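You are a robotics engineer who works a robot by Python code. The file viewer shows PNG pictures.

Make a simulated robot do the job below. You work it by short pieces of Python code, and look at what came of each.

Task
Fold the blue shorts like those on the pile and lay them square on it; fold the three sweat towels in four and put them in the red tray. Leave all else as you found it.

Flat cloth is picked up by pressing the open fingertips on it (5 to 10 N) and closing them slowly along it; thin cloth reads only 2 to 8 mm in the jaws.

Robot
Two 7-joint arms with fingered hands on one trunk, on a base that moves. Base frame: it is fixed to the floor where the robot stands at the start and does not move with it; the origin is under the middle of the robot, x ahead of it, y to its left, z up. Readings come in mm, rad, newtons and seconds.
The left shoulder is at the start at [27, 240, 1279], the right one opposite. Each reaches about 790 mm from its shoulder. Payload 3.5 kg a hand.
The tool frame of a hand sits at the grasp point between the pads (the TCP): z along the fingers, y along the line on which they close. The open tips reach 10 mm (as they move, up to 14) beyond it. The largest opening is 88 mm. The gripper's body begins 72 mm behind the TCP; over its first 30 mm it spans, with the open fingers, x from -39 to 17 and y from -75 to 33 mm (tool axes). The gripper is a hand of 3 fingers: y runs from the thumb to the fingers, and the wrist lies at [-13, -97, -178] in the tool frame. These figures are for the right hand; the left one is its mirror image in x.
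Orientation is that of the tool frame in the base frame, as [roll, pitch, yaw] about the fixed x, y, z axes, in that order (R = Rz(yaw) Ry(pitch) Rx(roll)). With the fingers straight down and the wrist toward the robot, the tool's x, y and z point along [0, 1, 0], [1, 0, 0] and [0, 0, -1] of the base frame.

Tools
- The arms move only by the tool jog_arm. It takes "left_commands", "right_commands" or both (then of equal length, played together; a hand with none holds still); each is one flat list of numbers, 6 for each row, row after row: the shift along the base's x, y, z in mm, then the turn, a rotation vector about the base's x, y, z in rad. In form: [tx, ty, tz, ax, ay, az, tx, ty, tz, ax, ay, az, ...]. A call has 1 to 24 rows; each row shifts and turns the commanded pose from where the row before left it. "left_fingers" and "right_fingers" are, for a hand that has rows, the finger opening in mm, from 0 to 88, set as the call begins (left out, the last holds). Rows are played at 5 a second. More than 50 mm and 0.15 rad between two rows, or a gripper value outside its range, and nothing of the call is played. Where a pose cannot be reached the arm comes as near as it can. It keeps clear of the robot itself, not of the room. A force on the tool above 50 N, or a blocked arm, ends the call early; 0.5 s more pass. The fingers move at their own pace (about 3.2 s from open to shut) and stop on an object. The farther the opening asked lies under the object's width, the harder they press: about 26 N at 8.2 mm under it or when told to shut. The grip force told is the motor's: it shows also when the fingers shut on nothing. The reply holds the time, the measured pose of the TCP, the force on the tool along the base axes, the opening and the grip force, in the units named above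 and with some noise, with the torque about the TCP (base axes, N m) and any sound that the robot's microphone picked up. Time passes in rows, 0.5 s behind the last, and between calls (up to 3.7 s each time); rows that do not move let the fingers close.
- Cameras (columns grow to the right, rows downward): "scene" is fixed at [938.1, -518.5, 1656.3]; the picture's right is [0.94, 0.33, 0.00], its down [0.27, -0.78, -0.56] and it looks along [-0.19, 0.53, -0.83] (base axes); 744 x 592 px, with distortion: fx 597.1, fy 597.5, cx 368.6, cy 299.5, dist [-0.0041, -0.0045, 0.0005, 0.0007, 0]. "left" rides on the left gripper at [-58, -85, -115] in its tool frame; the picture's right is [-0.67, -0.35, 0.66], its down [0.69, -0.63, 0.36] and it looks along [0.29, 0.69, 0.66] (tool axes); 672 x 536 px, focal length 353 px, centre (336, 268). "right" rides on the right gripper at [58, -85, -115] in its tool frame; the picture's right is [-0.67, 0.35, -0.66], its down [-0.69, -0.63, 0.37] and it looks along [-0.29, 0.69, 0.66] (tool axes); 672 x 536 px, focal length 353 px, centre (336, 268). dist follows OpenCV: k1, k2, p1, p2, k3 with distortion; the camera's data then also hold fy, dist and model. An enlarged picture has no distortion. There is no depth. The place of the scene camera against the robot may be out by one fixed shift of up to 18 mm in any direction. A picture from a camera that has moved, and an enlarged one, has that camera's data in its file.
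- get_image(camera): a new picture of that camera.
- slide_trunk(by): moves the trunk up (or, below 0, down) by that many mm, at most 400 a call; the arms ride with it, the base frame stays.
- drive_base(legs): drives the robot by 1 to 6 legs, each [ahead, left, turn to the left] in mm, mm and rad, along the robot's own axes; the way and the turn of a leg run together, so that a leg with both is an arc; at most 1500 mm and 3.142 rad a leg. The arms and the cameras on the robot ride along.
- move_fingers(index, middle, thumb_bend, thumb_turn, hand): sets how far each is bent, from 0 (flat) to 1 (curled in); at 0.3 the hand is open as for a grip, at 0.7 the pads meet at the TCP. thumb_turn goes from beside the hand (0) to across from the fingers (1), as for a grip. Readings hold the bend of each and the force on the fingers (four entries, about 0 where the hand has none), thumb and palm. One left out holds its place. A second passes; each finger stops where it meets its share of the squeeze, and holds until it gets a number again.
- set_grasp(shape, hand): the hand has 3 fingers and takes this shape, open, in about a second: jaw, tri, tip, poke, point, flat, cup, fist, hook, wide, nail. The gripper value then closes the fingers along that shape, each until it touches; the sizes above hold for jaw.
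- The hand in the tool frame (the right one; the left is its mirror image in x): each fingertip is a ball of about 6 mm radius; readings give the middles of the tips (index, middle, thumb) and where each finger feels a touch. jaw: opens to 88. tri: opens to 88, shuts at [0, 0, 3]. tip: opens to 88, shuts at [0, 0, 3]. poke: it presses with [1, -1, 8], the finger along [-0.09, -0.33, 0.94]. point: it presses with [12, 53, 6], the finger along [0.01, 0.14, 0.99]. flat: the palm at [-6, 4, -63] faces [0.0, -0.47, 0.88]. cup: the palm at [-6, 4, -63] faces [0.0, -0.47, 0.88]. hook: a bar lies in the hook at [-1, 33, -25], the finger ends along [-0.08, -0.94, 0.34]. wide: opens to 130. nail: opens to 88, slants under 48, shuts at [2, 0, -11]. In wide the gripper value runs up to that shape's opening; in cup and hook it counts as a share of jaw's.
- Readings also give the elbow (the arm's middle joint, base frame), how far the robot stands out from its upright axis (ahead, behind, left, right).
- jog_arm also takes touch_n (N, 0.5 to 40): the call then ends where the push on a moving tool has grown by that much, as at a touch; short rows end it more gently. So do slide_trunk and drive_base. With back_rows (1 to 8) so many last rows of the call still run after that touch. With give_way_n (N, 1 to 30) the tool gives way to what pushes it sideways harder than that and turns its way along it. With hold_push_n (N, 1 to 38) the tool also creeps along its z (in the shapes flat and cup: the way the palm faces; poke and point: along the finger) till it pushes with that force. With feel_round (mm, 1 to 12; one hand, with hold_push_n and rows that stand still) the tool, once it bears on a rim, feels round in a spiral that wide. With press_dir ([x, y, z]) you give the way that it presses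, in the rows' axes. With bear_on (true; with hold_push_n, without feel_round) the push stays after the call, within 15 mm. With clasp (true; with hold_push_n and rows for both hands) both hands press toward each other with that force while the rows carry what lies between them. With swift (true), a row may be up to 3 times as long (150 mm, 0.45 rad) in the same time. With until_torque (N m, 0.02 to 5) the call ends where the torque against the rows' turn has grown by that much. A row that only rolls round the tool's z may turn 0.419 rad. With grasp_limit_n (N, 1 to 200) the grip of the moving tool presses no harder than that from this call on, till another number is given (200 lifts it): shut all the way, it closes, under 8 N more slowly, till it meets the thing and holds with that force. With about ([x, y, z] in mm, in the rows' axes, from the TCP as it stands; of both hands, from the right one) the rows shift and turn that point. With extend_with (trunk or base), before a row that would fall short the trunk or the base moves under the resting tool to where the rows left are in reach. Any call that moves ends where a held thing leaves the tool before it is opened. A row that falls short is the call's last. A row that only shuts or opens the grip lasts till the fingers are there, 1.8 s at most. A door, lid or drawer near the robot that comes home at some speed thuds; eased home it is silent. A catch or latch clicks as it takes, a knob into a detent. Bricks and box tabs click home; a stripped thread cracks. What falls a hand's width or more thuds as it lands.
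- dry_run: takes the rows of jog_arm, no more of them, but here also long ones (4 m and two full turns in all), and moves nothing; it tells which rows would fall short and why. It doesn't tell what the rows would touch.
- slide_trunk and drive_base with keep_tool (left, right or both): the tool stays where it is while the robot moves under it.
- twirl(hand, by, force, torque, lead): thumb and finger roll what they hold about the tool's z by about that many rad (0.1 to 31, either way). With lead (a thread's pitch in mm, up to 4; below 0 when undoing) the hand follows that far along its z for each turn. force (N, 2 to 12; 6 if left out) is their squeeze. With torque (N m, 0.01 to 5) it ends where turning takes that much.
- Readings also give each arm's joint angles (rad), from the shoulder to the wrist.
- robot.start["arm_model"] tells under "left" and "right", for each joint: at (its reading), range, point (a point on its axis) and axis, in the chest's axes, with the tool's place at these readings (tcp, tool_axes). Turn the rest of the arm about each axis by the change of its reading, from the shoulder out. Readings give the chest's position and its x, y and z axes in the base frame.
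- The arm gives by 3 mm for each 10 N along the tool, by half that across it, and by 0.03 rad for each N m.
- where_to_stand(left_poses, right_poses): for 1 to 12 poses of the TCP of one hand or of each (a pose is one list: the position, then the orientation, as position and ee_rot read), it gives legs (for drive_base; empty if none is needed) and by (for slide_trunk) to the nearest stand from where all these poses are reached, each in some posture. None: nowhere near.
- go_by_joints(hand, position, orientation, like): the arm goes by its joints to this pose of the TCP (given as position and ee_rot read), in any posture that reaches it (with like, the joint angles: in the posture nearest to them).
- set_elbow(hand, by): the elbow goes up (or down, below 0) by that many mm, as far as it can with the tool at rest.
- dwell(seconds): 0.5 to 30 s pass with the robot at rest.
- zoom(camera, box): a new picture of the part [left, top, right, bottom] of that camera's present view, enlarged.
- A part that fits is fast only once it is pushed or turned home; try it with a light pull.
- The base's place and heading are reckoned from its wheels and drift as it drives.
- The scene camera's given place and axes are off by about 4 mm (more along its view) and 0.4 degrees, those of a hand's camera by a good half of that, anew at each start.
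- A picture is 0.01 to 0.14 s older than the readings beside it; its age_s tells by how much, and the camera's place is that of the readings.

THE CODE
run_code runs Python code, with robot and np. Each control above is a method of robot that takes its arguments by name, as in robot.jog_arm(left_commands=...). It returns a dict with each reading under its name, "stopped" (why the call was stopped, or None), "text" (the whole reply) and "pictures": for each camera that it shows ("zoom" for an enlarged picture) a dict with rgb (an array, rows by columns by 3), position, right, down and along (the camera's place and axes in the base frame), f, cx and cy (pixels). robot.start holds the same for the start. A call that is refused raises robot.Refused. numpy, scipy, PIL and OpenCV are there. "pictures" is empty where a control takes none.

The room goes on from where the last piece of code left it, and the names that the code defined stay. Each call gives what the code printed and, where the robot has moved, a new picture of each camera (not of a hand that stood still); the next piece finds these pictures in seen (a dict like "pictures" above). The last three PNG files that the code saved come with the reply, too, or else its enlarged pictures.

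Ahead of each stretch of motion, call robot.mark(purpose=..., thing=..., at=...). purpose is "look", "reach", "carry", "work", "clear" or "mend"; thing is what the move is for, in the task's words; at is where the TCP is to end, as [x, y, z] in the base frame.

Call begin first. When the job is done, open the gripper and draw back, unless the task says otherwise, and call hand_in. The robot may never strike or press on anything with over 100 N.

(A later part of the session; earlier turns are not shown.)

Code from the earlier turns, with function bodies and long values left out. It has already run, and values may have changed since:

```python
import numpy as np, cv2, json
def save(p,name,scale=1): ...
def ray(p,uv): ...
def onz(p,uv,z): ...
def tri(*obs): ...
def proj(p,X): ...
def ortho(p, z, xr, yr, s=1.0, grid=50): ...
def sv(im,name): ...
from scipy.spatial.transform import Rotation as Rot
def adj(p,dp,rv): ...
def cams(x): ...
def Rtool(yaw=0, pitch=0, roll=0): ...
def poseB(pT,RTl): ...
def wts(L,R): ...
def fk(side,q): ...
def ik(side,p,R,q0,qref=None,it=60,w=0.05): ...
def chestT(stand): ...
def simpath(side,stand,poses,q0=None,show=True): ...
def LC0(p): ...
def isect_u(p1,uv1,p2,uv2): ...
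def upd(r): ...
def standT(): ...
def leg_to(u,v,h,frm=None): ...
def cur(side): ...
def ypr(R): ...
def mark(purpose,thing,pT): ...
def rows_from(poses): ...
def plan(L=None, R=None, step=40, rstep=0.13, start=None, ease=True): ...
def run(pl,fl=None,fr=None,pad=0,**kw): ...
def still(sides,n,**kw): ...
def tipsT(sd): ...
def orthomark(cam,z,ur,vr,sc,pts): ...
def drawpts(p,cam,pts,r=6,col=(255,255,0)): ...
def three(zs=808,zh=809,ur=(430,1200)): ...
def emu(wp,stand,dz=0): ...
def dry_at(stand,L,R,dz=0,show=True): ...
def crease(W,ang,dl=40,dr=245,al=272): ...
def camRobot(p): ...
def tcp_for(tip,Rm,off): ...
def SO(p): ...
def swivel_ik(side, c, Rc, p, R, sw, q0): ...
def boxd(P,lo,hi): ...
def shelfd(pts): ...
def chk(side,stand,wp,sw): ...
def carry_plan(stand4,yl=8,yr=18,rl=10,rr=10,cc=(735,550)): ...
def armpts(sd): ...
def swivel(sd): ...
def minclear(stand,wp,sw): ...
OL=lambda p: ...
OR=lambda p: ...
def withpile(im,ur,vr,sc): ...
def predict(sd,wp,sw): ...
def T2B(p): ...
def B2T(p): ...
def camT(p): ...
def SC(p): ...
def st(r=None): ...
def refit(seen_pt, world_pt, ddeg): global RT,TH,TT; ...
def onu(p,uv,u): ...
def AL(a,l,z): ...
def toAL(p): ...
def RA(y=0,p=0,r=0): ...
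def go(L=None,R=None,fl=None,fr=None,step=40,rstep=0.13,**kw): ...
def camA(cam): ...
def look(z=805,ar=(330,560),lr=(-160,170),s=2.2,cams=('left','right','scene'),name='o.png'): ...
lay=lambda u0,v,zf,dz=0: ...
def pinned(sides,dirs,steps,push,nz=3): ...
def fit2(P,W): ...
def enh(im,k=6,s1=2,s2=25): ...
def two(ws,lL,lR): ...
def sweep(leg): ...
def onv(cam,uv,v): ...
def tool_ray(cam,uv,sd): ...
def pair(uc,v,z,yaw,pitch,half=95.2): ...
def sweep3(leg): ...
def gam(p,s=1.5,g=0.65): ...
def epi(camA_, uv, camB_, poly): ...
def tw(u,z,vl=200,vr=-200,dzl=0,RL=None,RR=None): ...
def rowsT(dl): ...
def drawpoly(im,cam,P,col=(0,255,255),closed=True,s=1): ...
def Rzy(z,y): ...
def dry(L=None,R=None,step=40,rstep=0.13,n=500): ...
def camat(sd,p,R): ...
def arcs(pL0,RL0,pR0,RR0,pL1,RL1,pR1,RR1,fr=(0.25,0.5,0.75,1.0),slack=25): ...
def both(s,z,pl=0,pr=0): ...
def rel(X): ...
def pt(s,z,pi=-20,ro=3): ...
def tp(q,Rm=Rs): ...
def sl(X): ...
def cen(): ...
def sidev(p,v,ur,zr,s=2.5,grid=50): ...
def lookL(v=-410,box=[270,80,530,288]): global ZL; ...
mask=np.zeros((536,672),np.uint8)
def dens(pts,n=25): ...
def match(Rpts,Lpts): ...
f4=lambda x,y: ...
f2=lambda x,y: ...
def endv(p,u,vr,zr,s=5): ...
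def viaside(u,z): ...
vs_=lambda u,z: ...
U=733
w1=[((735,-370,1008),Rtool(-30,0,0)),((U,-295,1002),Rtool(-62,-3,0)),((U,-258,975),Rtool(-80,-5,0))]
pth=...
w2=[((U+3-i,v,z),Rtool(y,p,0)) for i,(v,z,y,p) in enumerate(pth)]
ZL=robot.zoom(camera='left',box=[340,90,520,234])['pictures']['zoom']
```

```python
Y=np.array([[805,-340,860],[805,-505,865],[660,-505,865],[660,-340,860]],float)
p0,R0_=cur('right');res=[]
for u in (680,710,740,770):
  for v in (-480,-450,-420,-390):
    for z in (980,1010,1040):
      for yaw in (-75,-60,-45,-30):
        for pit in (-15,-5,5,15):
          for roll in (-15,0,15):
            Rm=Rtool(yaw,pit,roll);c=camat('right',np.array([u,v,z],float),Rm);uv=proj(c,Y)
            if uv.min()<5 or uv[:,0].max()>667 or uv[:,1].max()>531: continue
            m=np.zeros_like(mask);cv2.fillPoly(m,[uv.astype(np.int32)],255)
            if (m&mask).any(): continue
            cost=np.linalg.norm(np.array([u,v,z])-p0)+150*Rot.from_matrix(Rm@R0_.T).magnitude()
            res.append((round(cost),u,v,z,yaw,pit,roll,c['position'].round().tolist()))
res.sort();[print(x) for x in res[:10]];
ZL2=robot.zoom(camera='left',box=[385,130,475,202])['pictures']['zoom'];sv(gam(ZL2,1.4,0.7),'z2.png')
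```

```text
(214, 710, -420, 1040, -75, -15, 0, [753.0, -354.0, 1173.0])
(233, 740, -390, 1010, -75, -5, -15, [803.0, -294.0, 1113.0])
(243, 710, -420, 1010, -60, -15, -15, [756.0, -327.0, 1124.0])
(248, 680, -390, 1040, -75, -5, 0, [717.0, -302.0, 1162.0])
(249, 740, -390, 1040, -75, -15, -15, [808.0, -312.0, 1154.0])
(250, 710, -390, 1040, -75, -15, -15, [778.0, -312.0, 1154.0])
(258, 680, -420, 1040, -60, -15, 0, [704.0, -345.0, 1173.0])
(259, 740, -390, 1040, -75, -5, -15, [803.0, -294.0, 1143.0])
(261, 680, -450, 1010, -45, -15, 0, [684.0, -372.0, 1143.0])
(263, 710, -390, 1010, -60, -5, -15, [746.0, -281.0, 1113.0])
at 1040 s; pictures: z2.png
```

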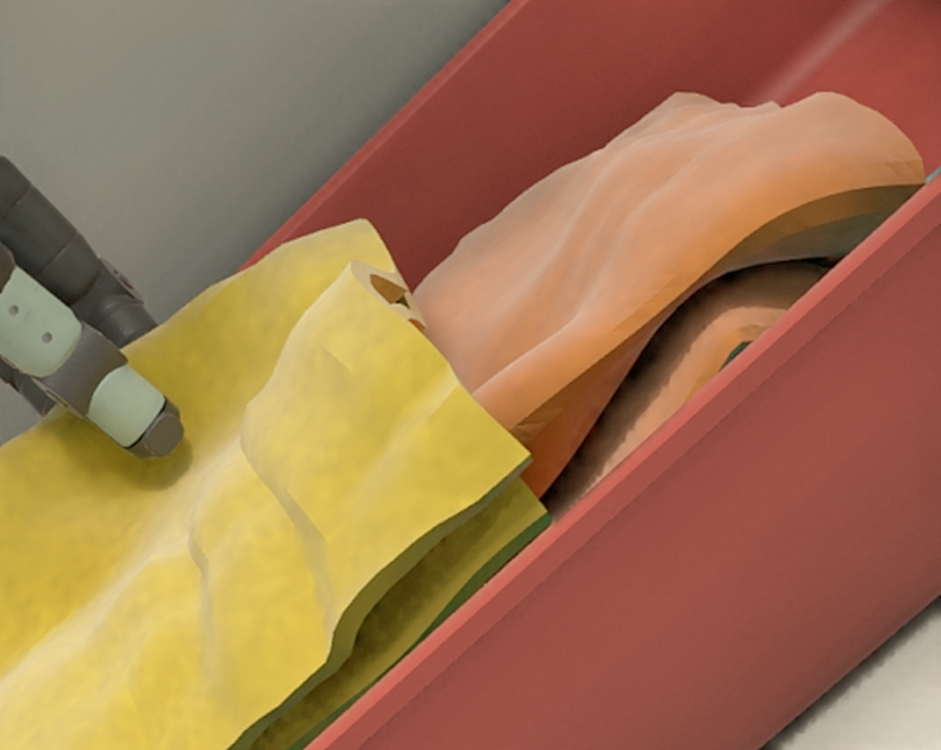

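```python
pv=(715,-412,1035)
mark('clear','yellow sweat towel',pv)
r=upd(robot.jog_arm(right_commands=rowsT([[0,-1,1.5,0,0,0]]*5),right_fingers=28,grasp_limit_n=200));print(r['stopped'])
r=go(None,[((730,-483,912),Rtool(-90,-17,0)),((726,-465,965),Rtool(-85,-13,0)),(pv,Rtool(-72,-13,-4))],step=20,rstep=0.1)
Rp=robot.get_image(camera='right')['pictures']['right']
sv(ortho(camT(Rp),868,(540,900),(-580,-300),2.5),'o.png')
ZL=robot.zoom(camera='left',box=[340,90,520,234])['pictures']['zoom'];sv(sidev(camT(ZL),-380,(580,880),(810,950),3.8,grid=20),'side.png')
```

```text
None
stopped: None t 1043.3
stand [321.5  60.8  -3.4] chest z 1212.8
left [ 714.7  169.2 1050. ] [-82.1  22.2   0.1] F [ 0.  -0.9 -1.2] gap 34.5 grip 0.1 elb [ 539.  557. 1231.] q [ 1.07  1.45 -1.11  2.19  2.37 -0.58 -0.7 ]
right [ 714.9 -411.5 1035.5] [-72.3 -12.6  -4.1] F [-0.4  0.9  0. ] gap 29.0 grip 0.1 elb [ 442. -448. 1333.] q [ 1.95  1.66 -2.09  1.93  1.87 -1.59  2.28]
at 1043 s; pictures: scene, right, o.png, side.png
```

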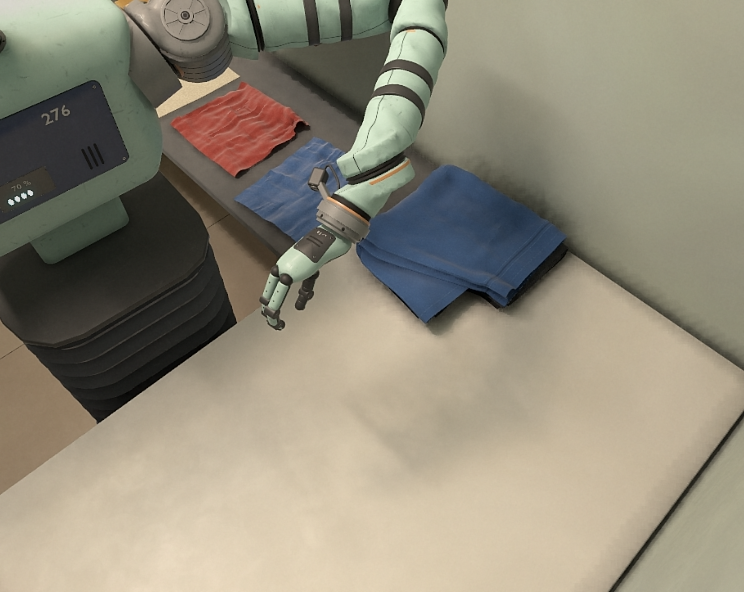

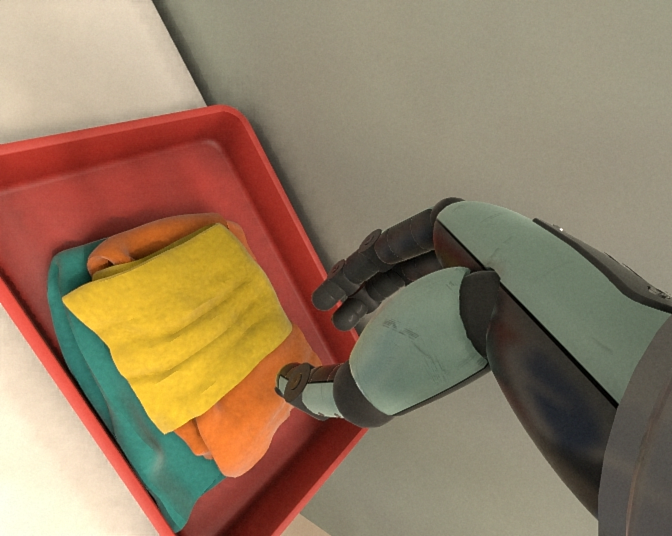

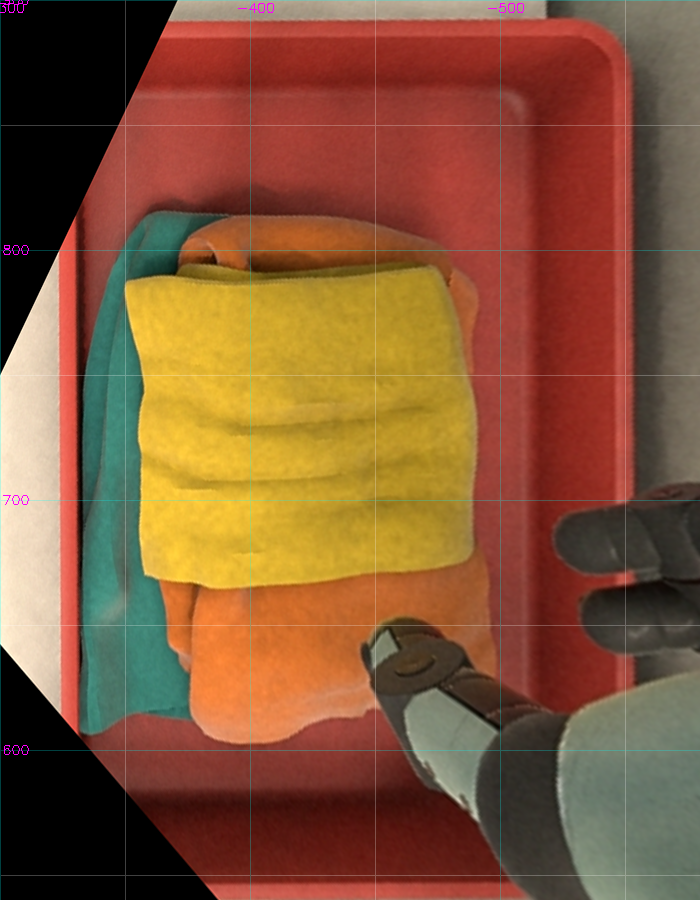

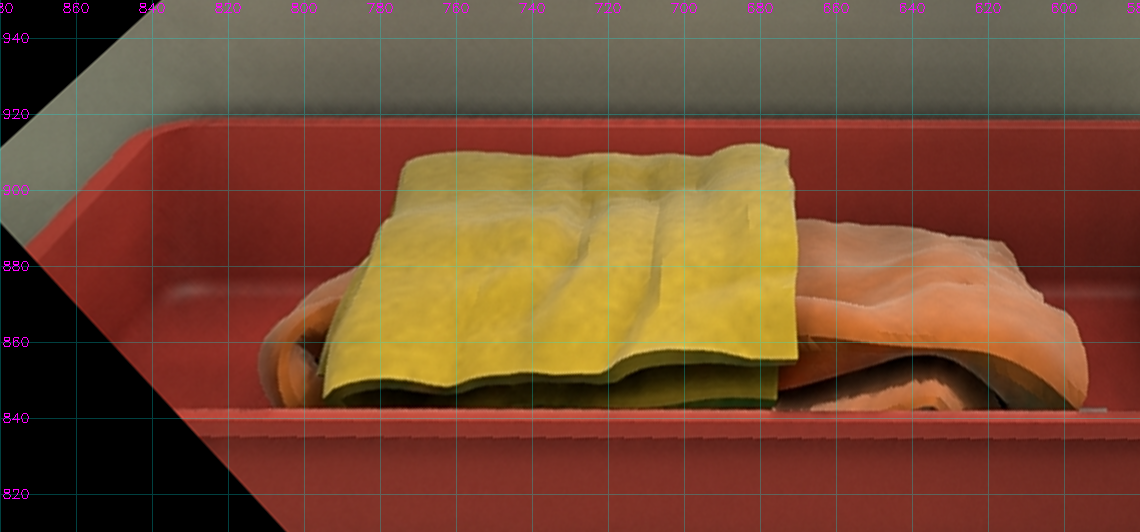

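```python
Y=np.array([[668,-345,870],[668,-500,880],[595,-520,820],[585,-480,812],[590,-340,835],[790,-350,870],[790,-490,875]],float)
p0,R0_=cur('right');res=[];sh=np.array([335,-180,1212.])
for u in (560,590,620,650):
  for v in (-470,-440,-410,-380,-350):
    for z in (930,960,990):
      for yaw in (-30,-15,0,15):
        for pit in (0,10,20,30,40):
          for roll in (-20,-10,0,10):
            Rm=Rtool(yaw,pit,roll);p=np.array([u,v,z],float);c=camat('right',p,Rm);uv=proj(c,Y)
            w=p+Rm@[-13,-97,-178]
            if np.linalg.norm(w-sh)<290 or w[1]<-480: continue
            if uv.min()<5 or uv[:,0].max()>667 or uv[:,1].max()>531: continue
            m=np.zeros_like(mask);cv2.fillConvexPoly(m,cv2.convexHull(uv.astype(np.int32)),255)
            if (m&mask).any(): continue
            d=c['position']-[665,-410,865];a=np.degrees(np.arcsin(-d[0]/np.linalg.norm(d)))
            res.append((round(a),u,v,z,yaw,pit,roll,c['position'].round().tolist()))
res.sort(reverse=True);[print(x) for x in res[:14]];
```

```text
(58, 560, -470, 960, 15, 20, -20, [429.0, -408.0, 1013.0])
(55, 560, -470, 930, 0, 10, -20, [461.0, -376.0, 1002.0])
(53, 560, -470, 960, 15, 10, -20, [440.0, -405.0, 1032.0])
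(51, 560, -470, 930, 0, 0, -20, [475.0, -376.0, 1018.0])
(49, 560, -470, 990, 15, 10, -20, [440.0, -405.0, 1062.0])
(45, 560, -470, 990, 15, 0, -20, [453.0, -401.0, 1078.0])
(44, 560, -470, 960, 0, 0, -10, [475.0, -393.0, 1063.0])
(40, 590, -470, 990, 15, 0, -20, [483.0, -401.0, 1078.0])
(40, 560, -470, 990, 0, 0, -10, [475.0, -393.0, 1093.0])
(39, 560, -470, 960, -15, 0, 0, [493.0, -392.0, 1075.0])
(36, 560, -470, 990, -15, 0, 0, [493.0, -392.0, 1105.0])
at 1043 s; pictures: none, as the robot has not moved
```

```python
pv=(568,-466,965);Rv=Rtool(0,2,-14)
wp=[((640,-445,1010),Rtool(-35,-5,-9)),(pv,Rv)]
for s in (swivel('right'),90): predict('right',[(np.array(p,float),Rm) for p,Rm in wp],s)
mark('clear','yellow sweat towel',pv)
r=go(None,wp,step=28,rstep=0.12)
Rp=robot.get_image(camera='right')['pictures']['right']
uv=proj(camT(Rp),Y);x0,y0=uv.min(0)-10;x1,y1=uv.max(0)+10
ZR8=robot.zoom(camera='right',box=[int(max(x0,0)),int(max(y0,0)),int(x1),int(min(y1,536))])['pictures']['zoom'];sv(gam(ZR8,1.6,1.0),'z.png')
sv(endv(camT(ZR8),665,(-560,-320),(720,950),4)[:,::-1].copy(),'e.png')
```

```text
right [ 640. -445. 1010.] e 0 sw 116 E [ 338. -461. 1326.] W [ 582. -386. 1195.] shelf 745
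right [ 568. -466.  965.] e 0 sw 116 E [ 228. -437. 1300.] W [ 465. -435. 1137.] shelf 744
right [ 640. -445. 1010.] e 1 sw 102 E [ 320. -469. 1279.] W [ 582. -386. 1196.] shelf 743
right [ 568. -466.  965.] e 0 sw 102 E [ 200. -429. 1247.] W [ 466. -435. 1137.] shelf 744
stopped: None t 1046.1
stand [321.5  60.8  -3.4] chest z 1212.5
left [ 714.8  168.8 1049.9] [-82.1  22.2   0.1] F [-0.2 -0.  -0.2] gap 34.5 grip 0.0 elb [ 540.  557. 1230.] q [ 1.07  1.44 -1.11  2.19  2.37 -0.58 -0.7 ]
right [ 567.8 -465.6  964.8] [  0.3   1.7 -13.9] F [-0.5  1.3  0.1] gap 29.0 grip 0.1 elb [ 232. -436. 1309.] q [ 1.51  2.36 -2.15  2.3   0.77 -0.44  0.82]
at 1046 s; pictures: scene, right, z.png, e.png
```

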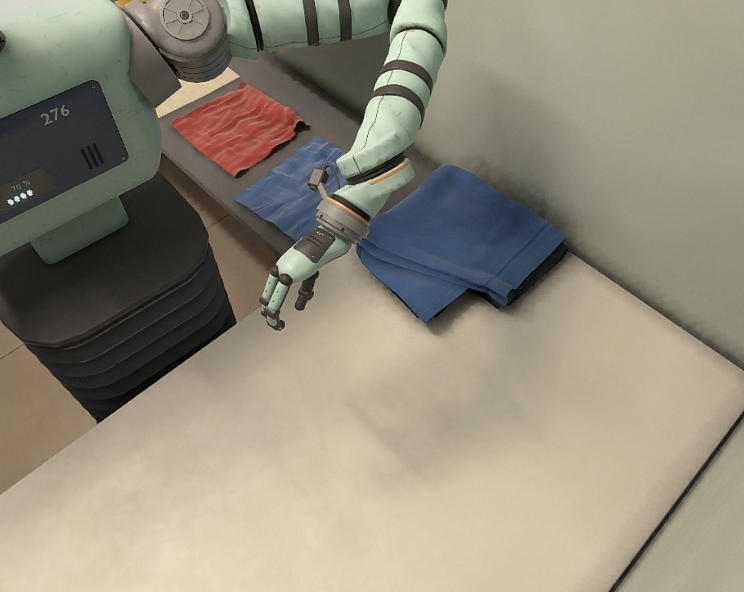

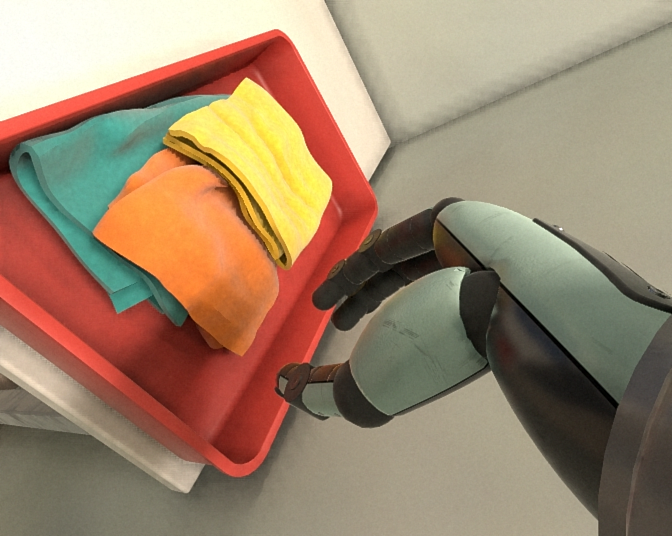

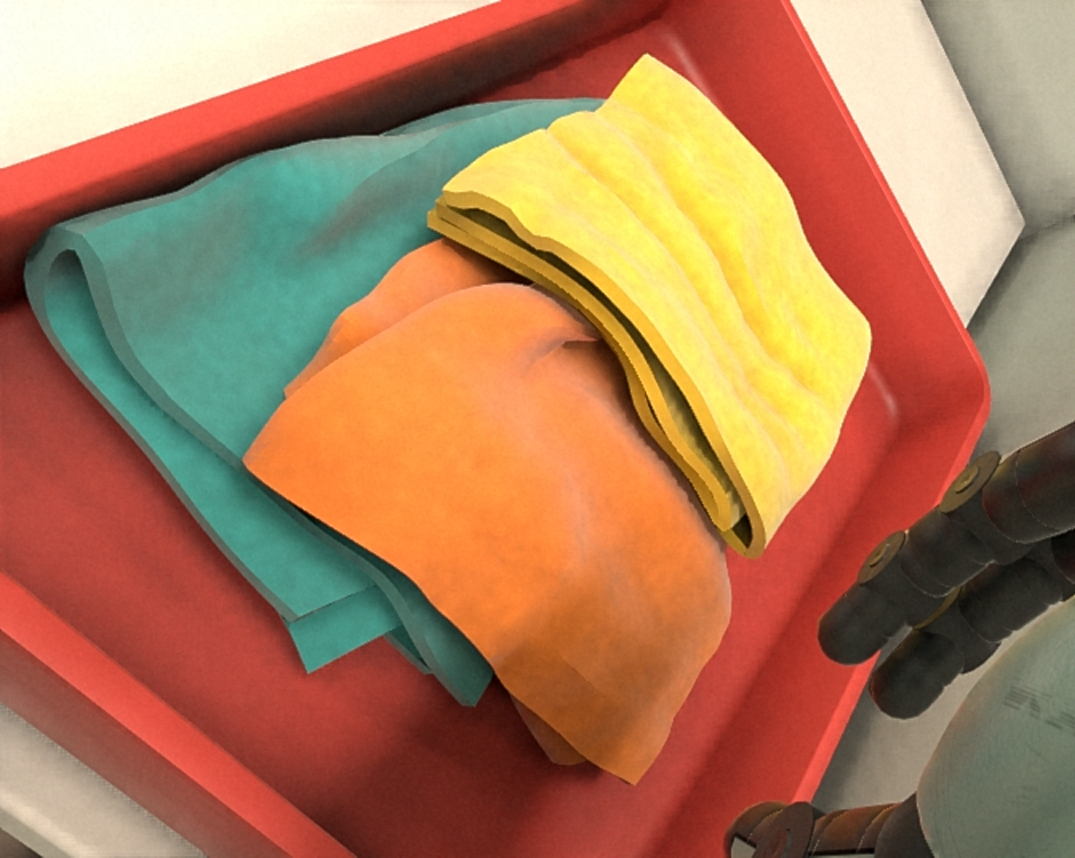

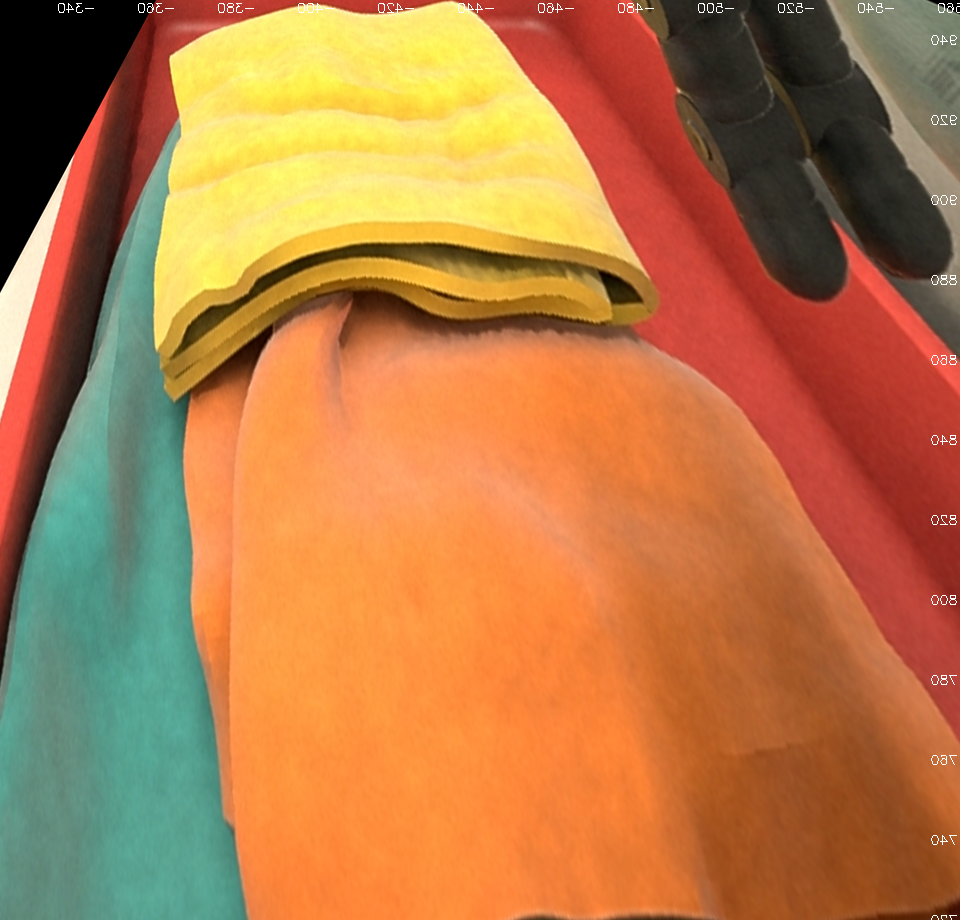

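```python
Z=robot.zoom(camera='scene',box=[340,150,590,350])['pictures']['zoom'];sv(gam(Z,1.4,0.7),'z.png')
sv(ortho(SC(Z),860,(500,880),(360,760),2.0),'o.png')
s0=robot.start['pictures']['scene']['rgb'];s1=robot.get_image(camera='scene')['pictures']['scene']['rgb']
sv(np.hstack([s0,s1]),'c.png')
```

```text
at 1046 s; pictures: z.png, o.png, c.png
```

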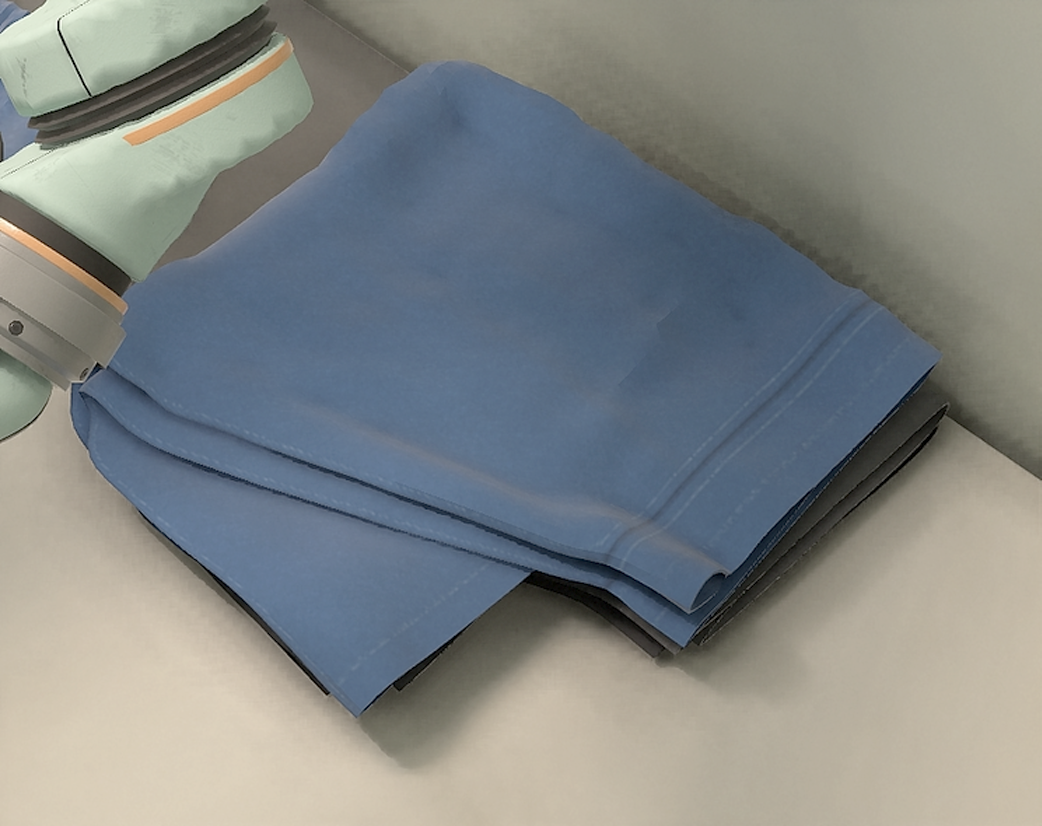

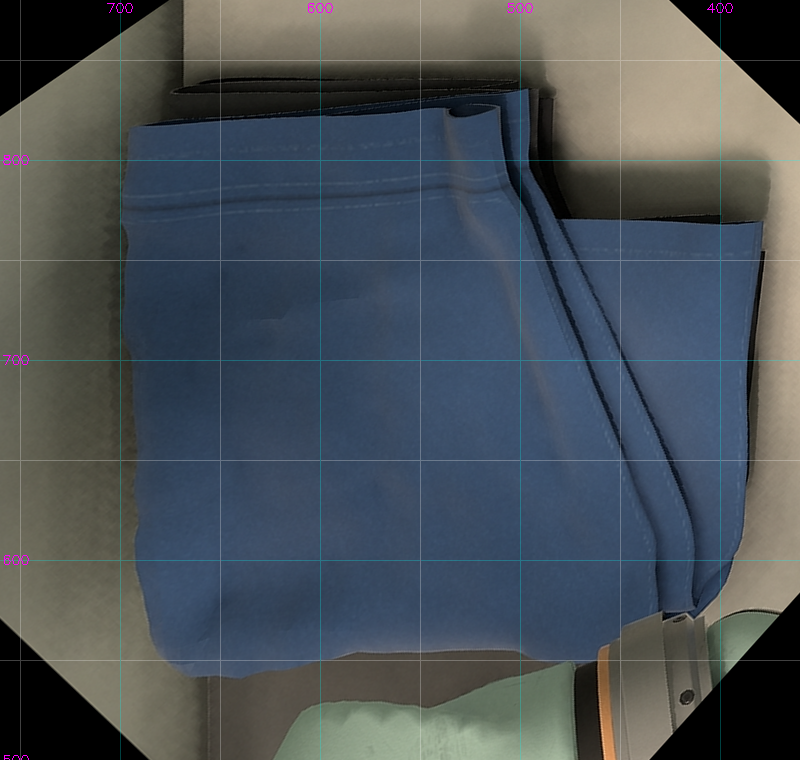

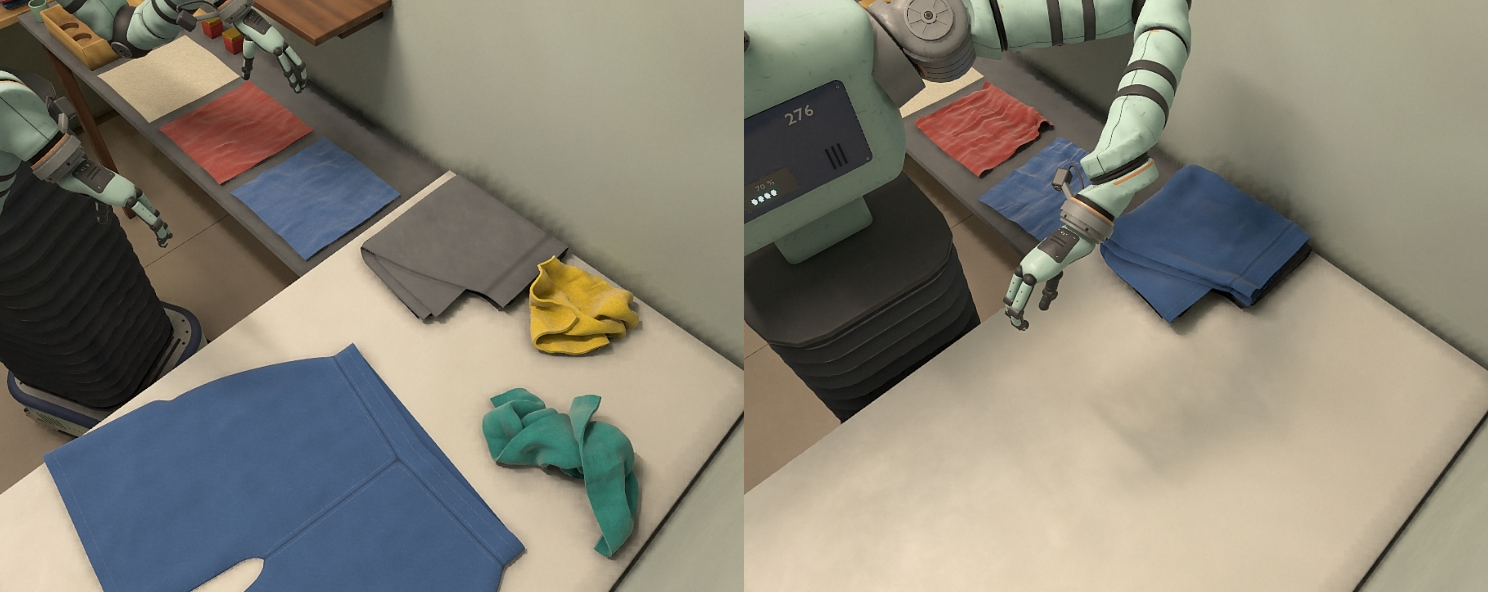

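```python
L=[((690,215,1060),Rtool(-55,15,0))];R=[((600,-400,1050),Rtool(0,0,-8))]
dry(L,R,n=200)
mark('clear','red tray',R[0][0])
r=go(L,R,fl=70,fr=70,step=22,rstep=0.1)
print(r.get('sound') if r else None)
```

```text
5 every row is in reach
left fingertips at the last pose, as now bent (base frame): [[703.0, -163.0, 1063.0], [717.0, -160.0, 1063.0], [701.0, -118.0, 1052.0]]
right fingertips at the last pose, as now 
stopped: None t 1048.1
stand [321.5  60.8  -3.4] chest z 1212.6
left [ 690.2  214.8 1060.2] [-55.1  14.7  -0.1] F [-0.7 -0.8 -0.8] gap 67.0 grip 0.0 elb [ 479.  580. 1267.] q [ 0.93  1.69 -0.93  2.51  1.42 -0.57  0.54]
right [ 600.1 -400.9 1049.5] [ 0.1  0.3 -8.2] F [-1.9  1.4 -0.2] gap 69.3 grip 0.1 elb [ 237. -429. 1336.] q [ 1.38  2.37 -1.64  2.45  1.41 -0.71  0.72]
None
at 1048 s; pictures: scene, right, left
```

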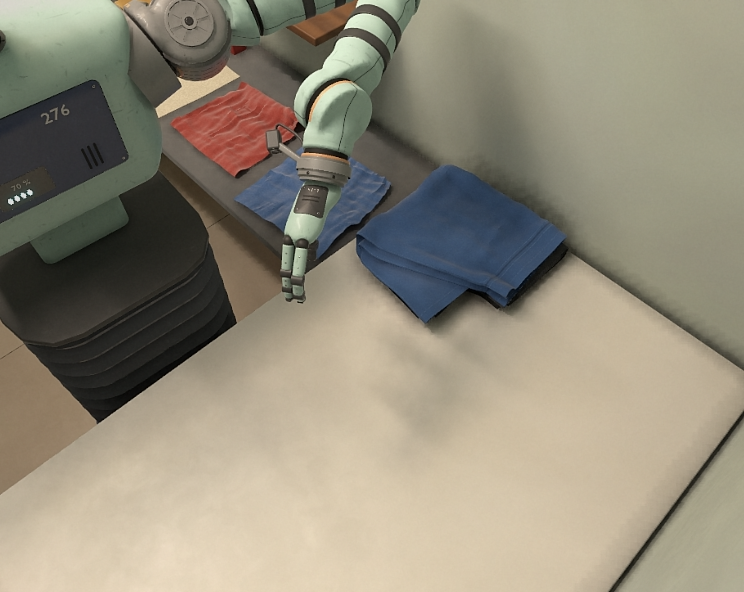

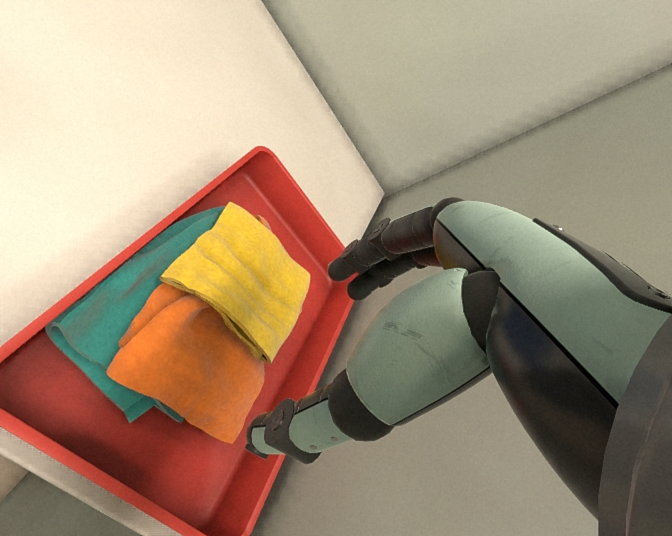

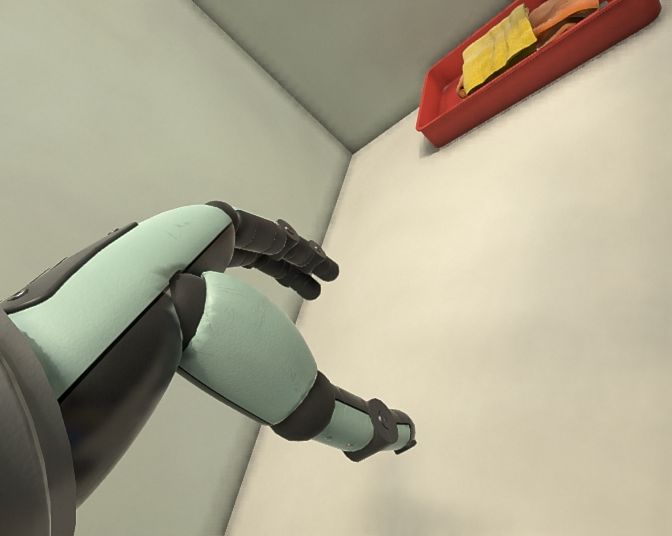

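Request:
hand_in()

```text
Handed in.
```

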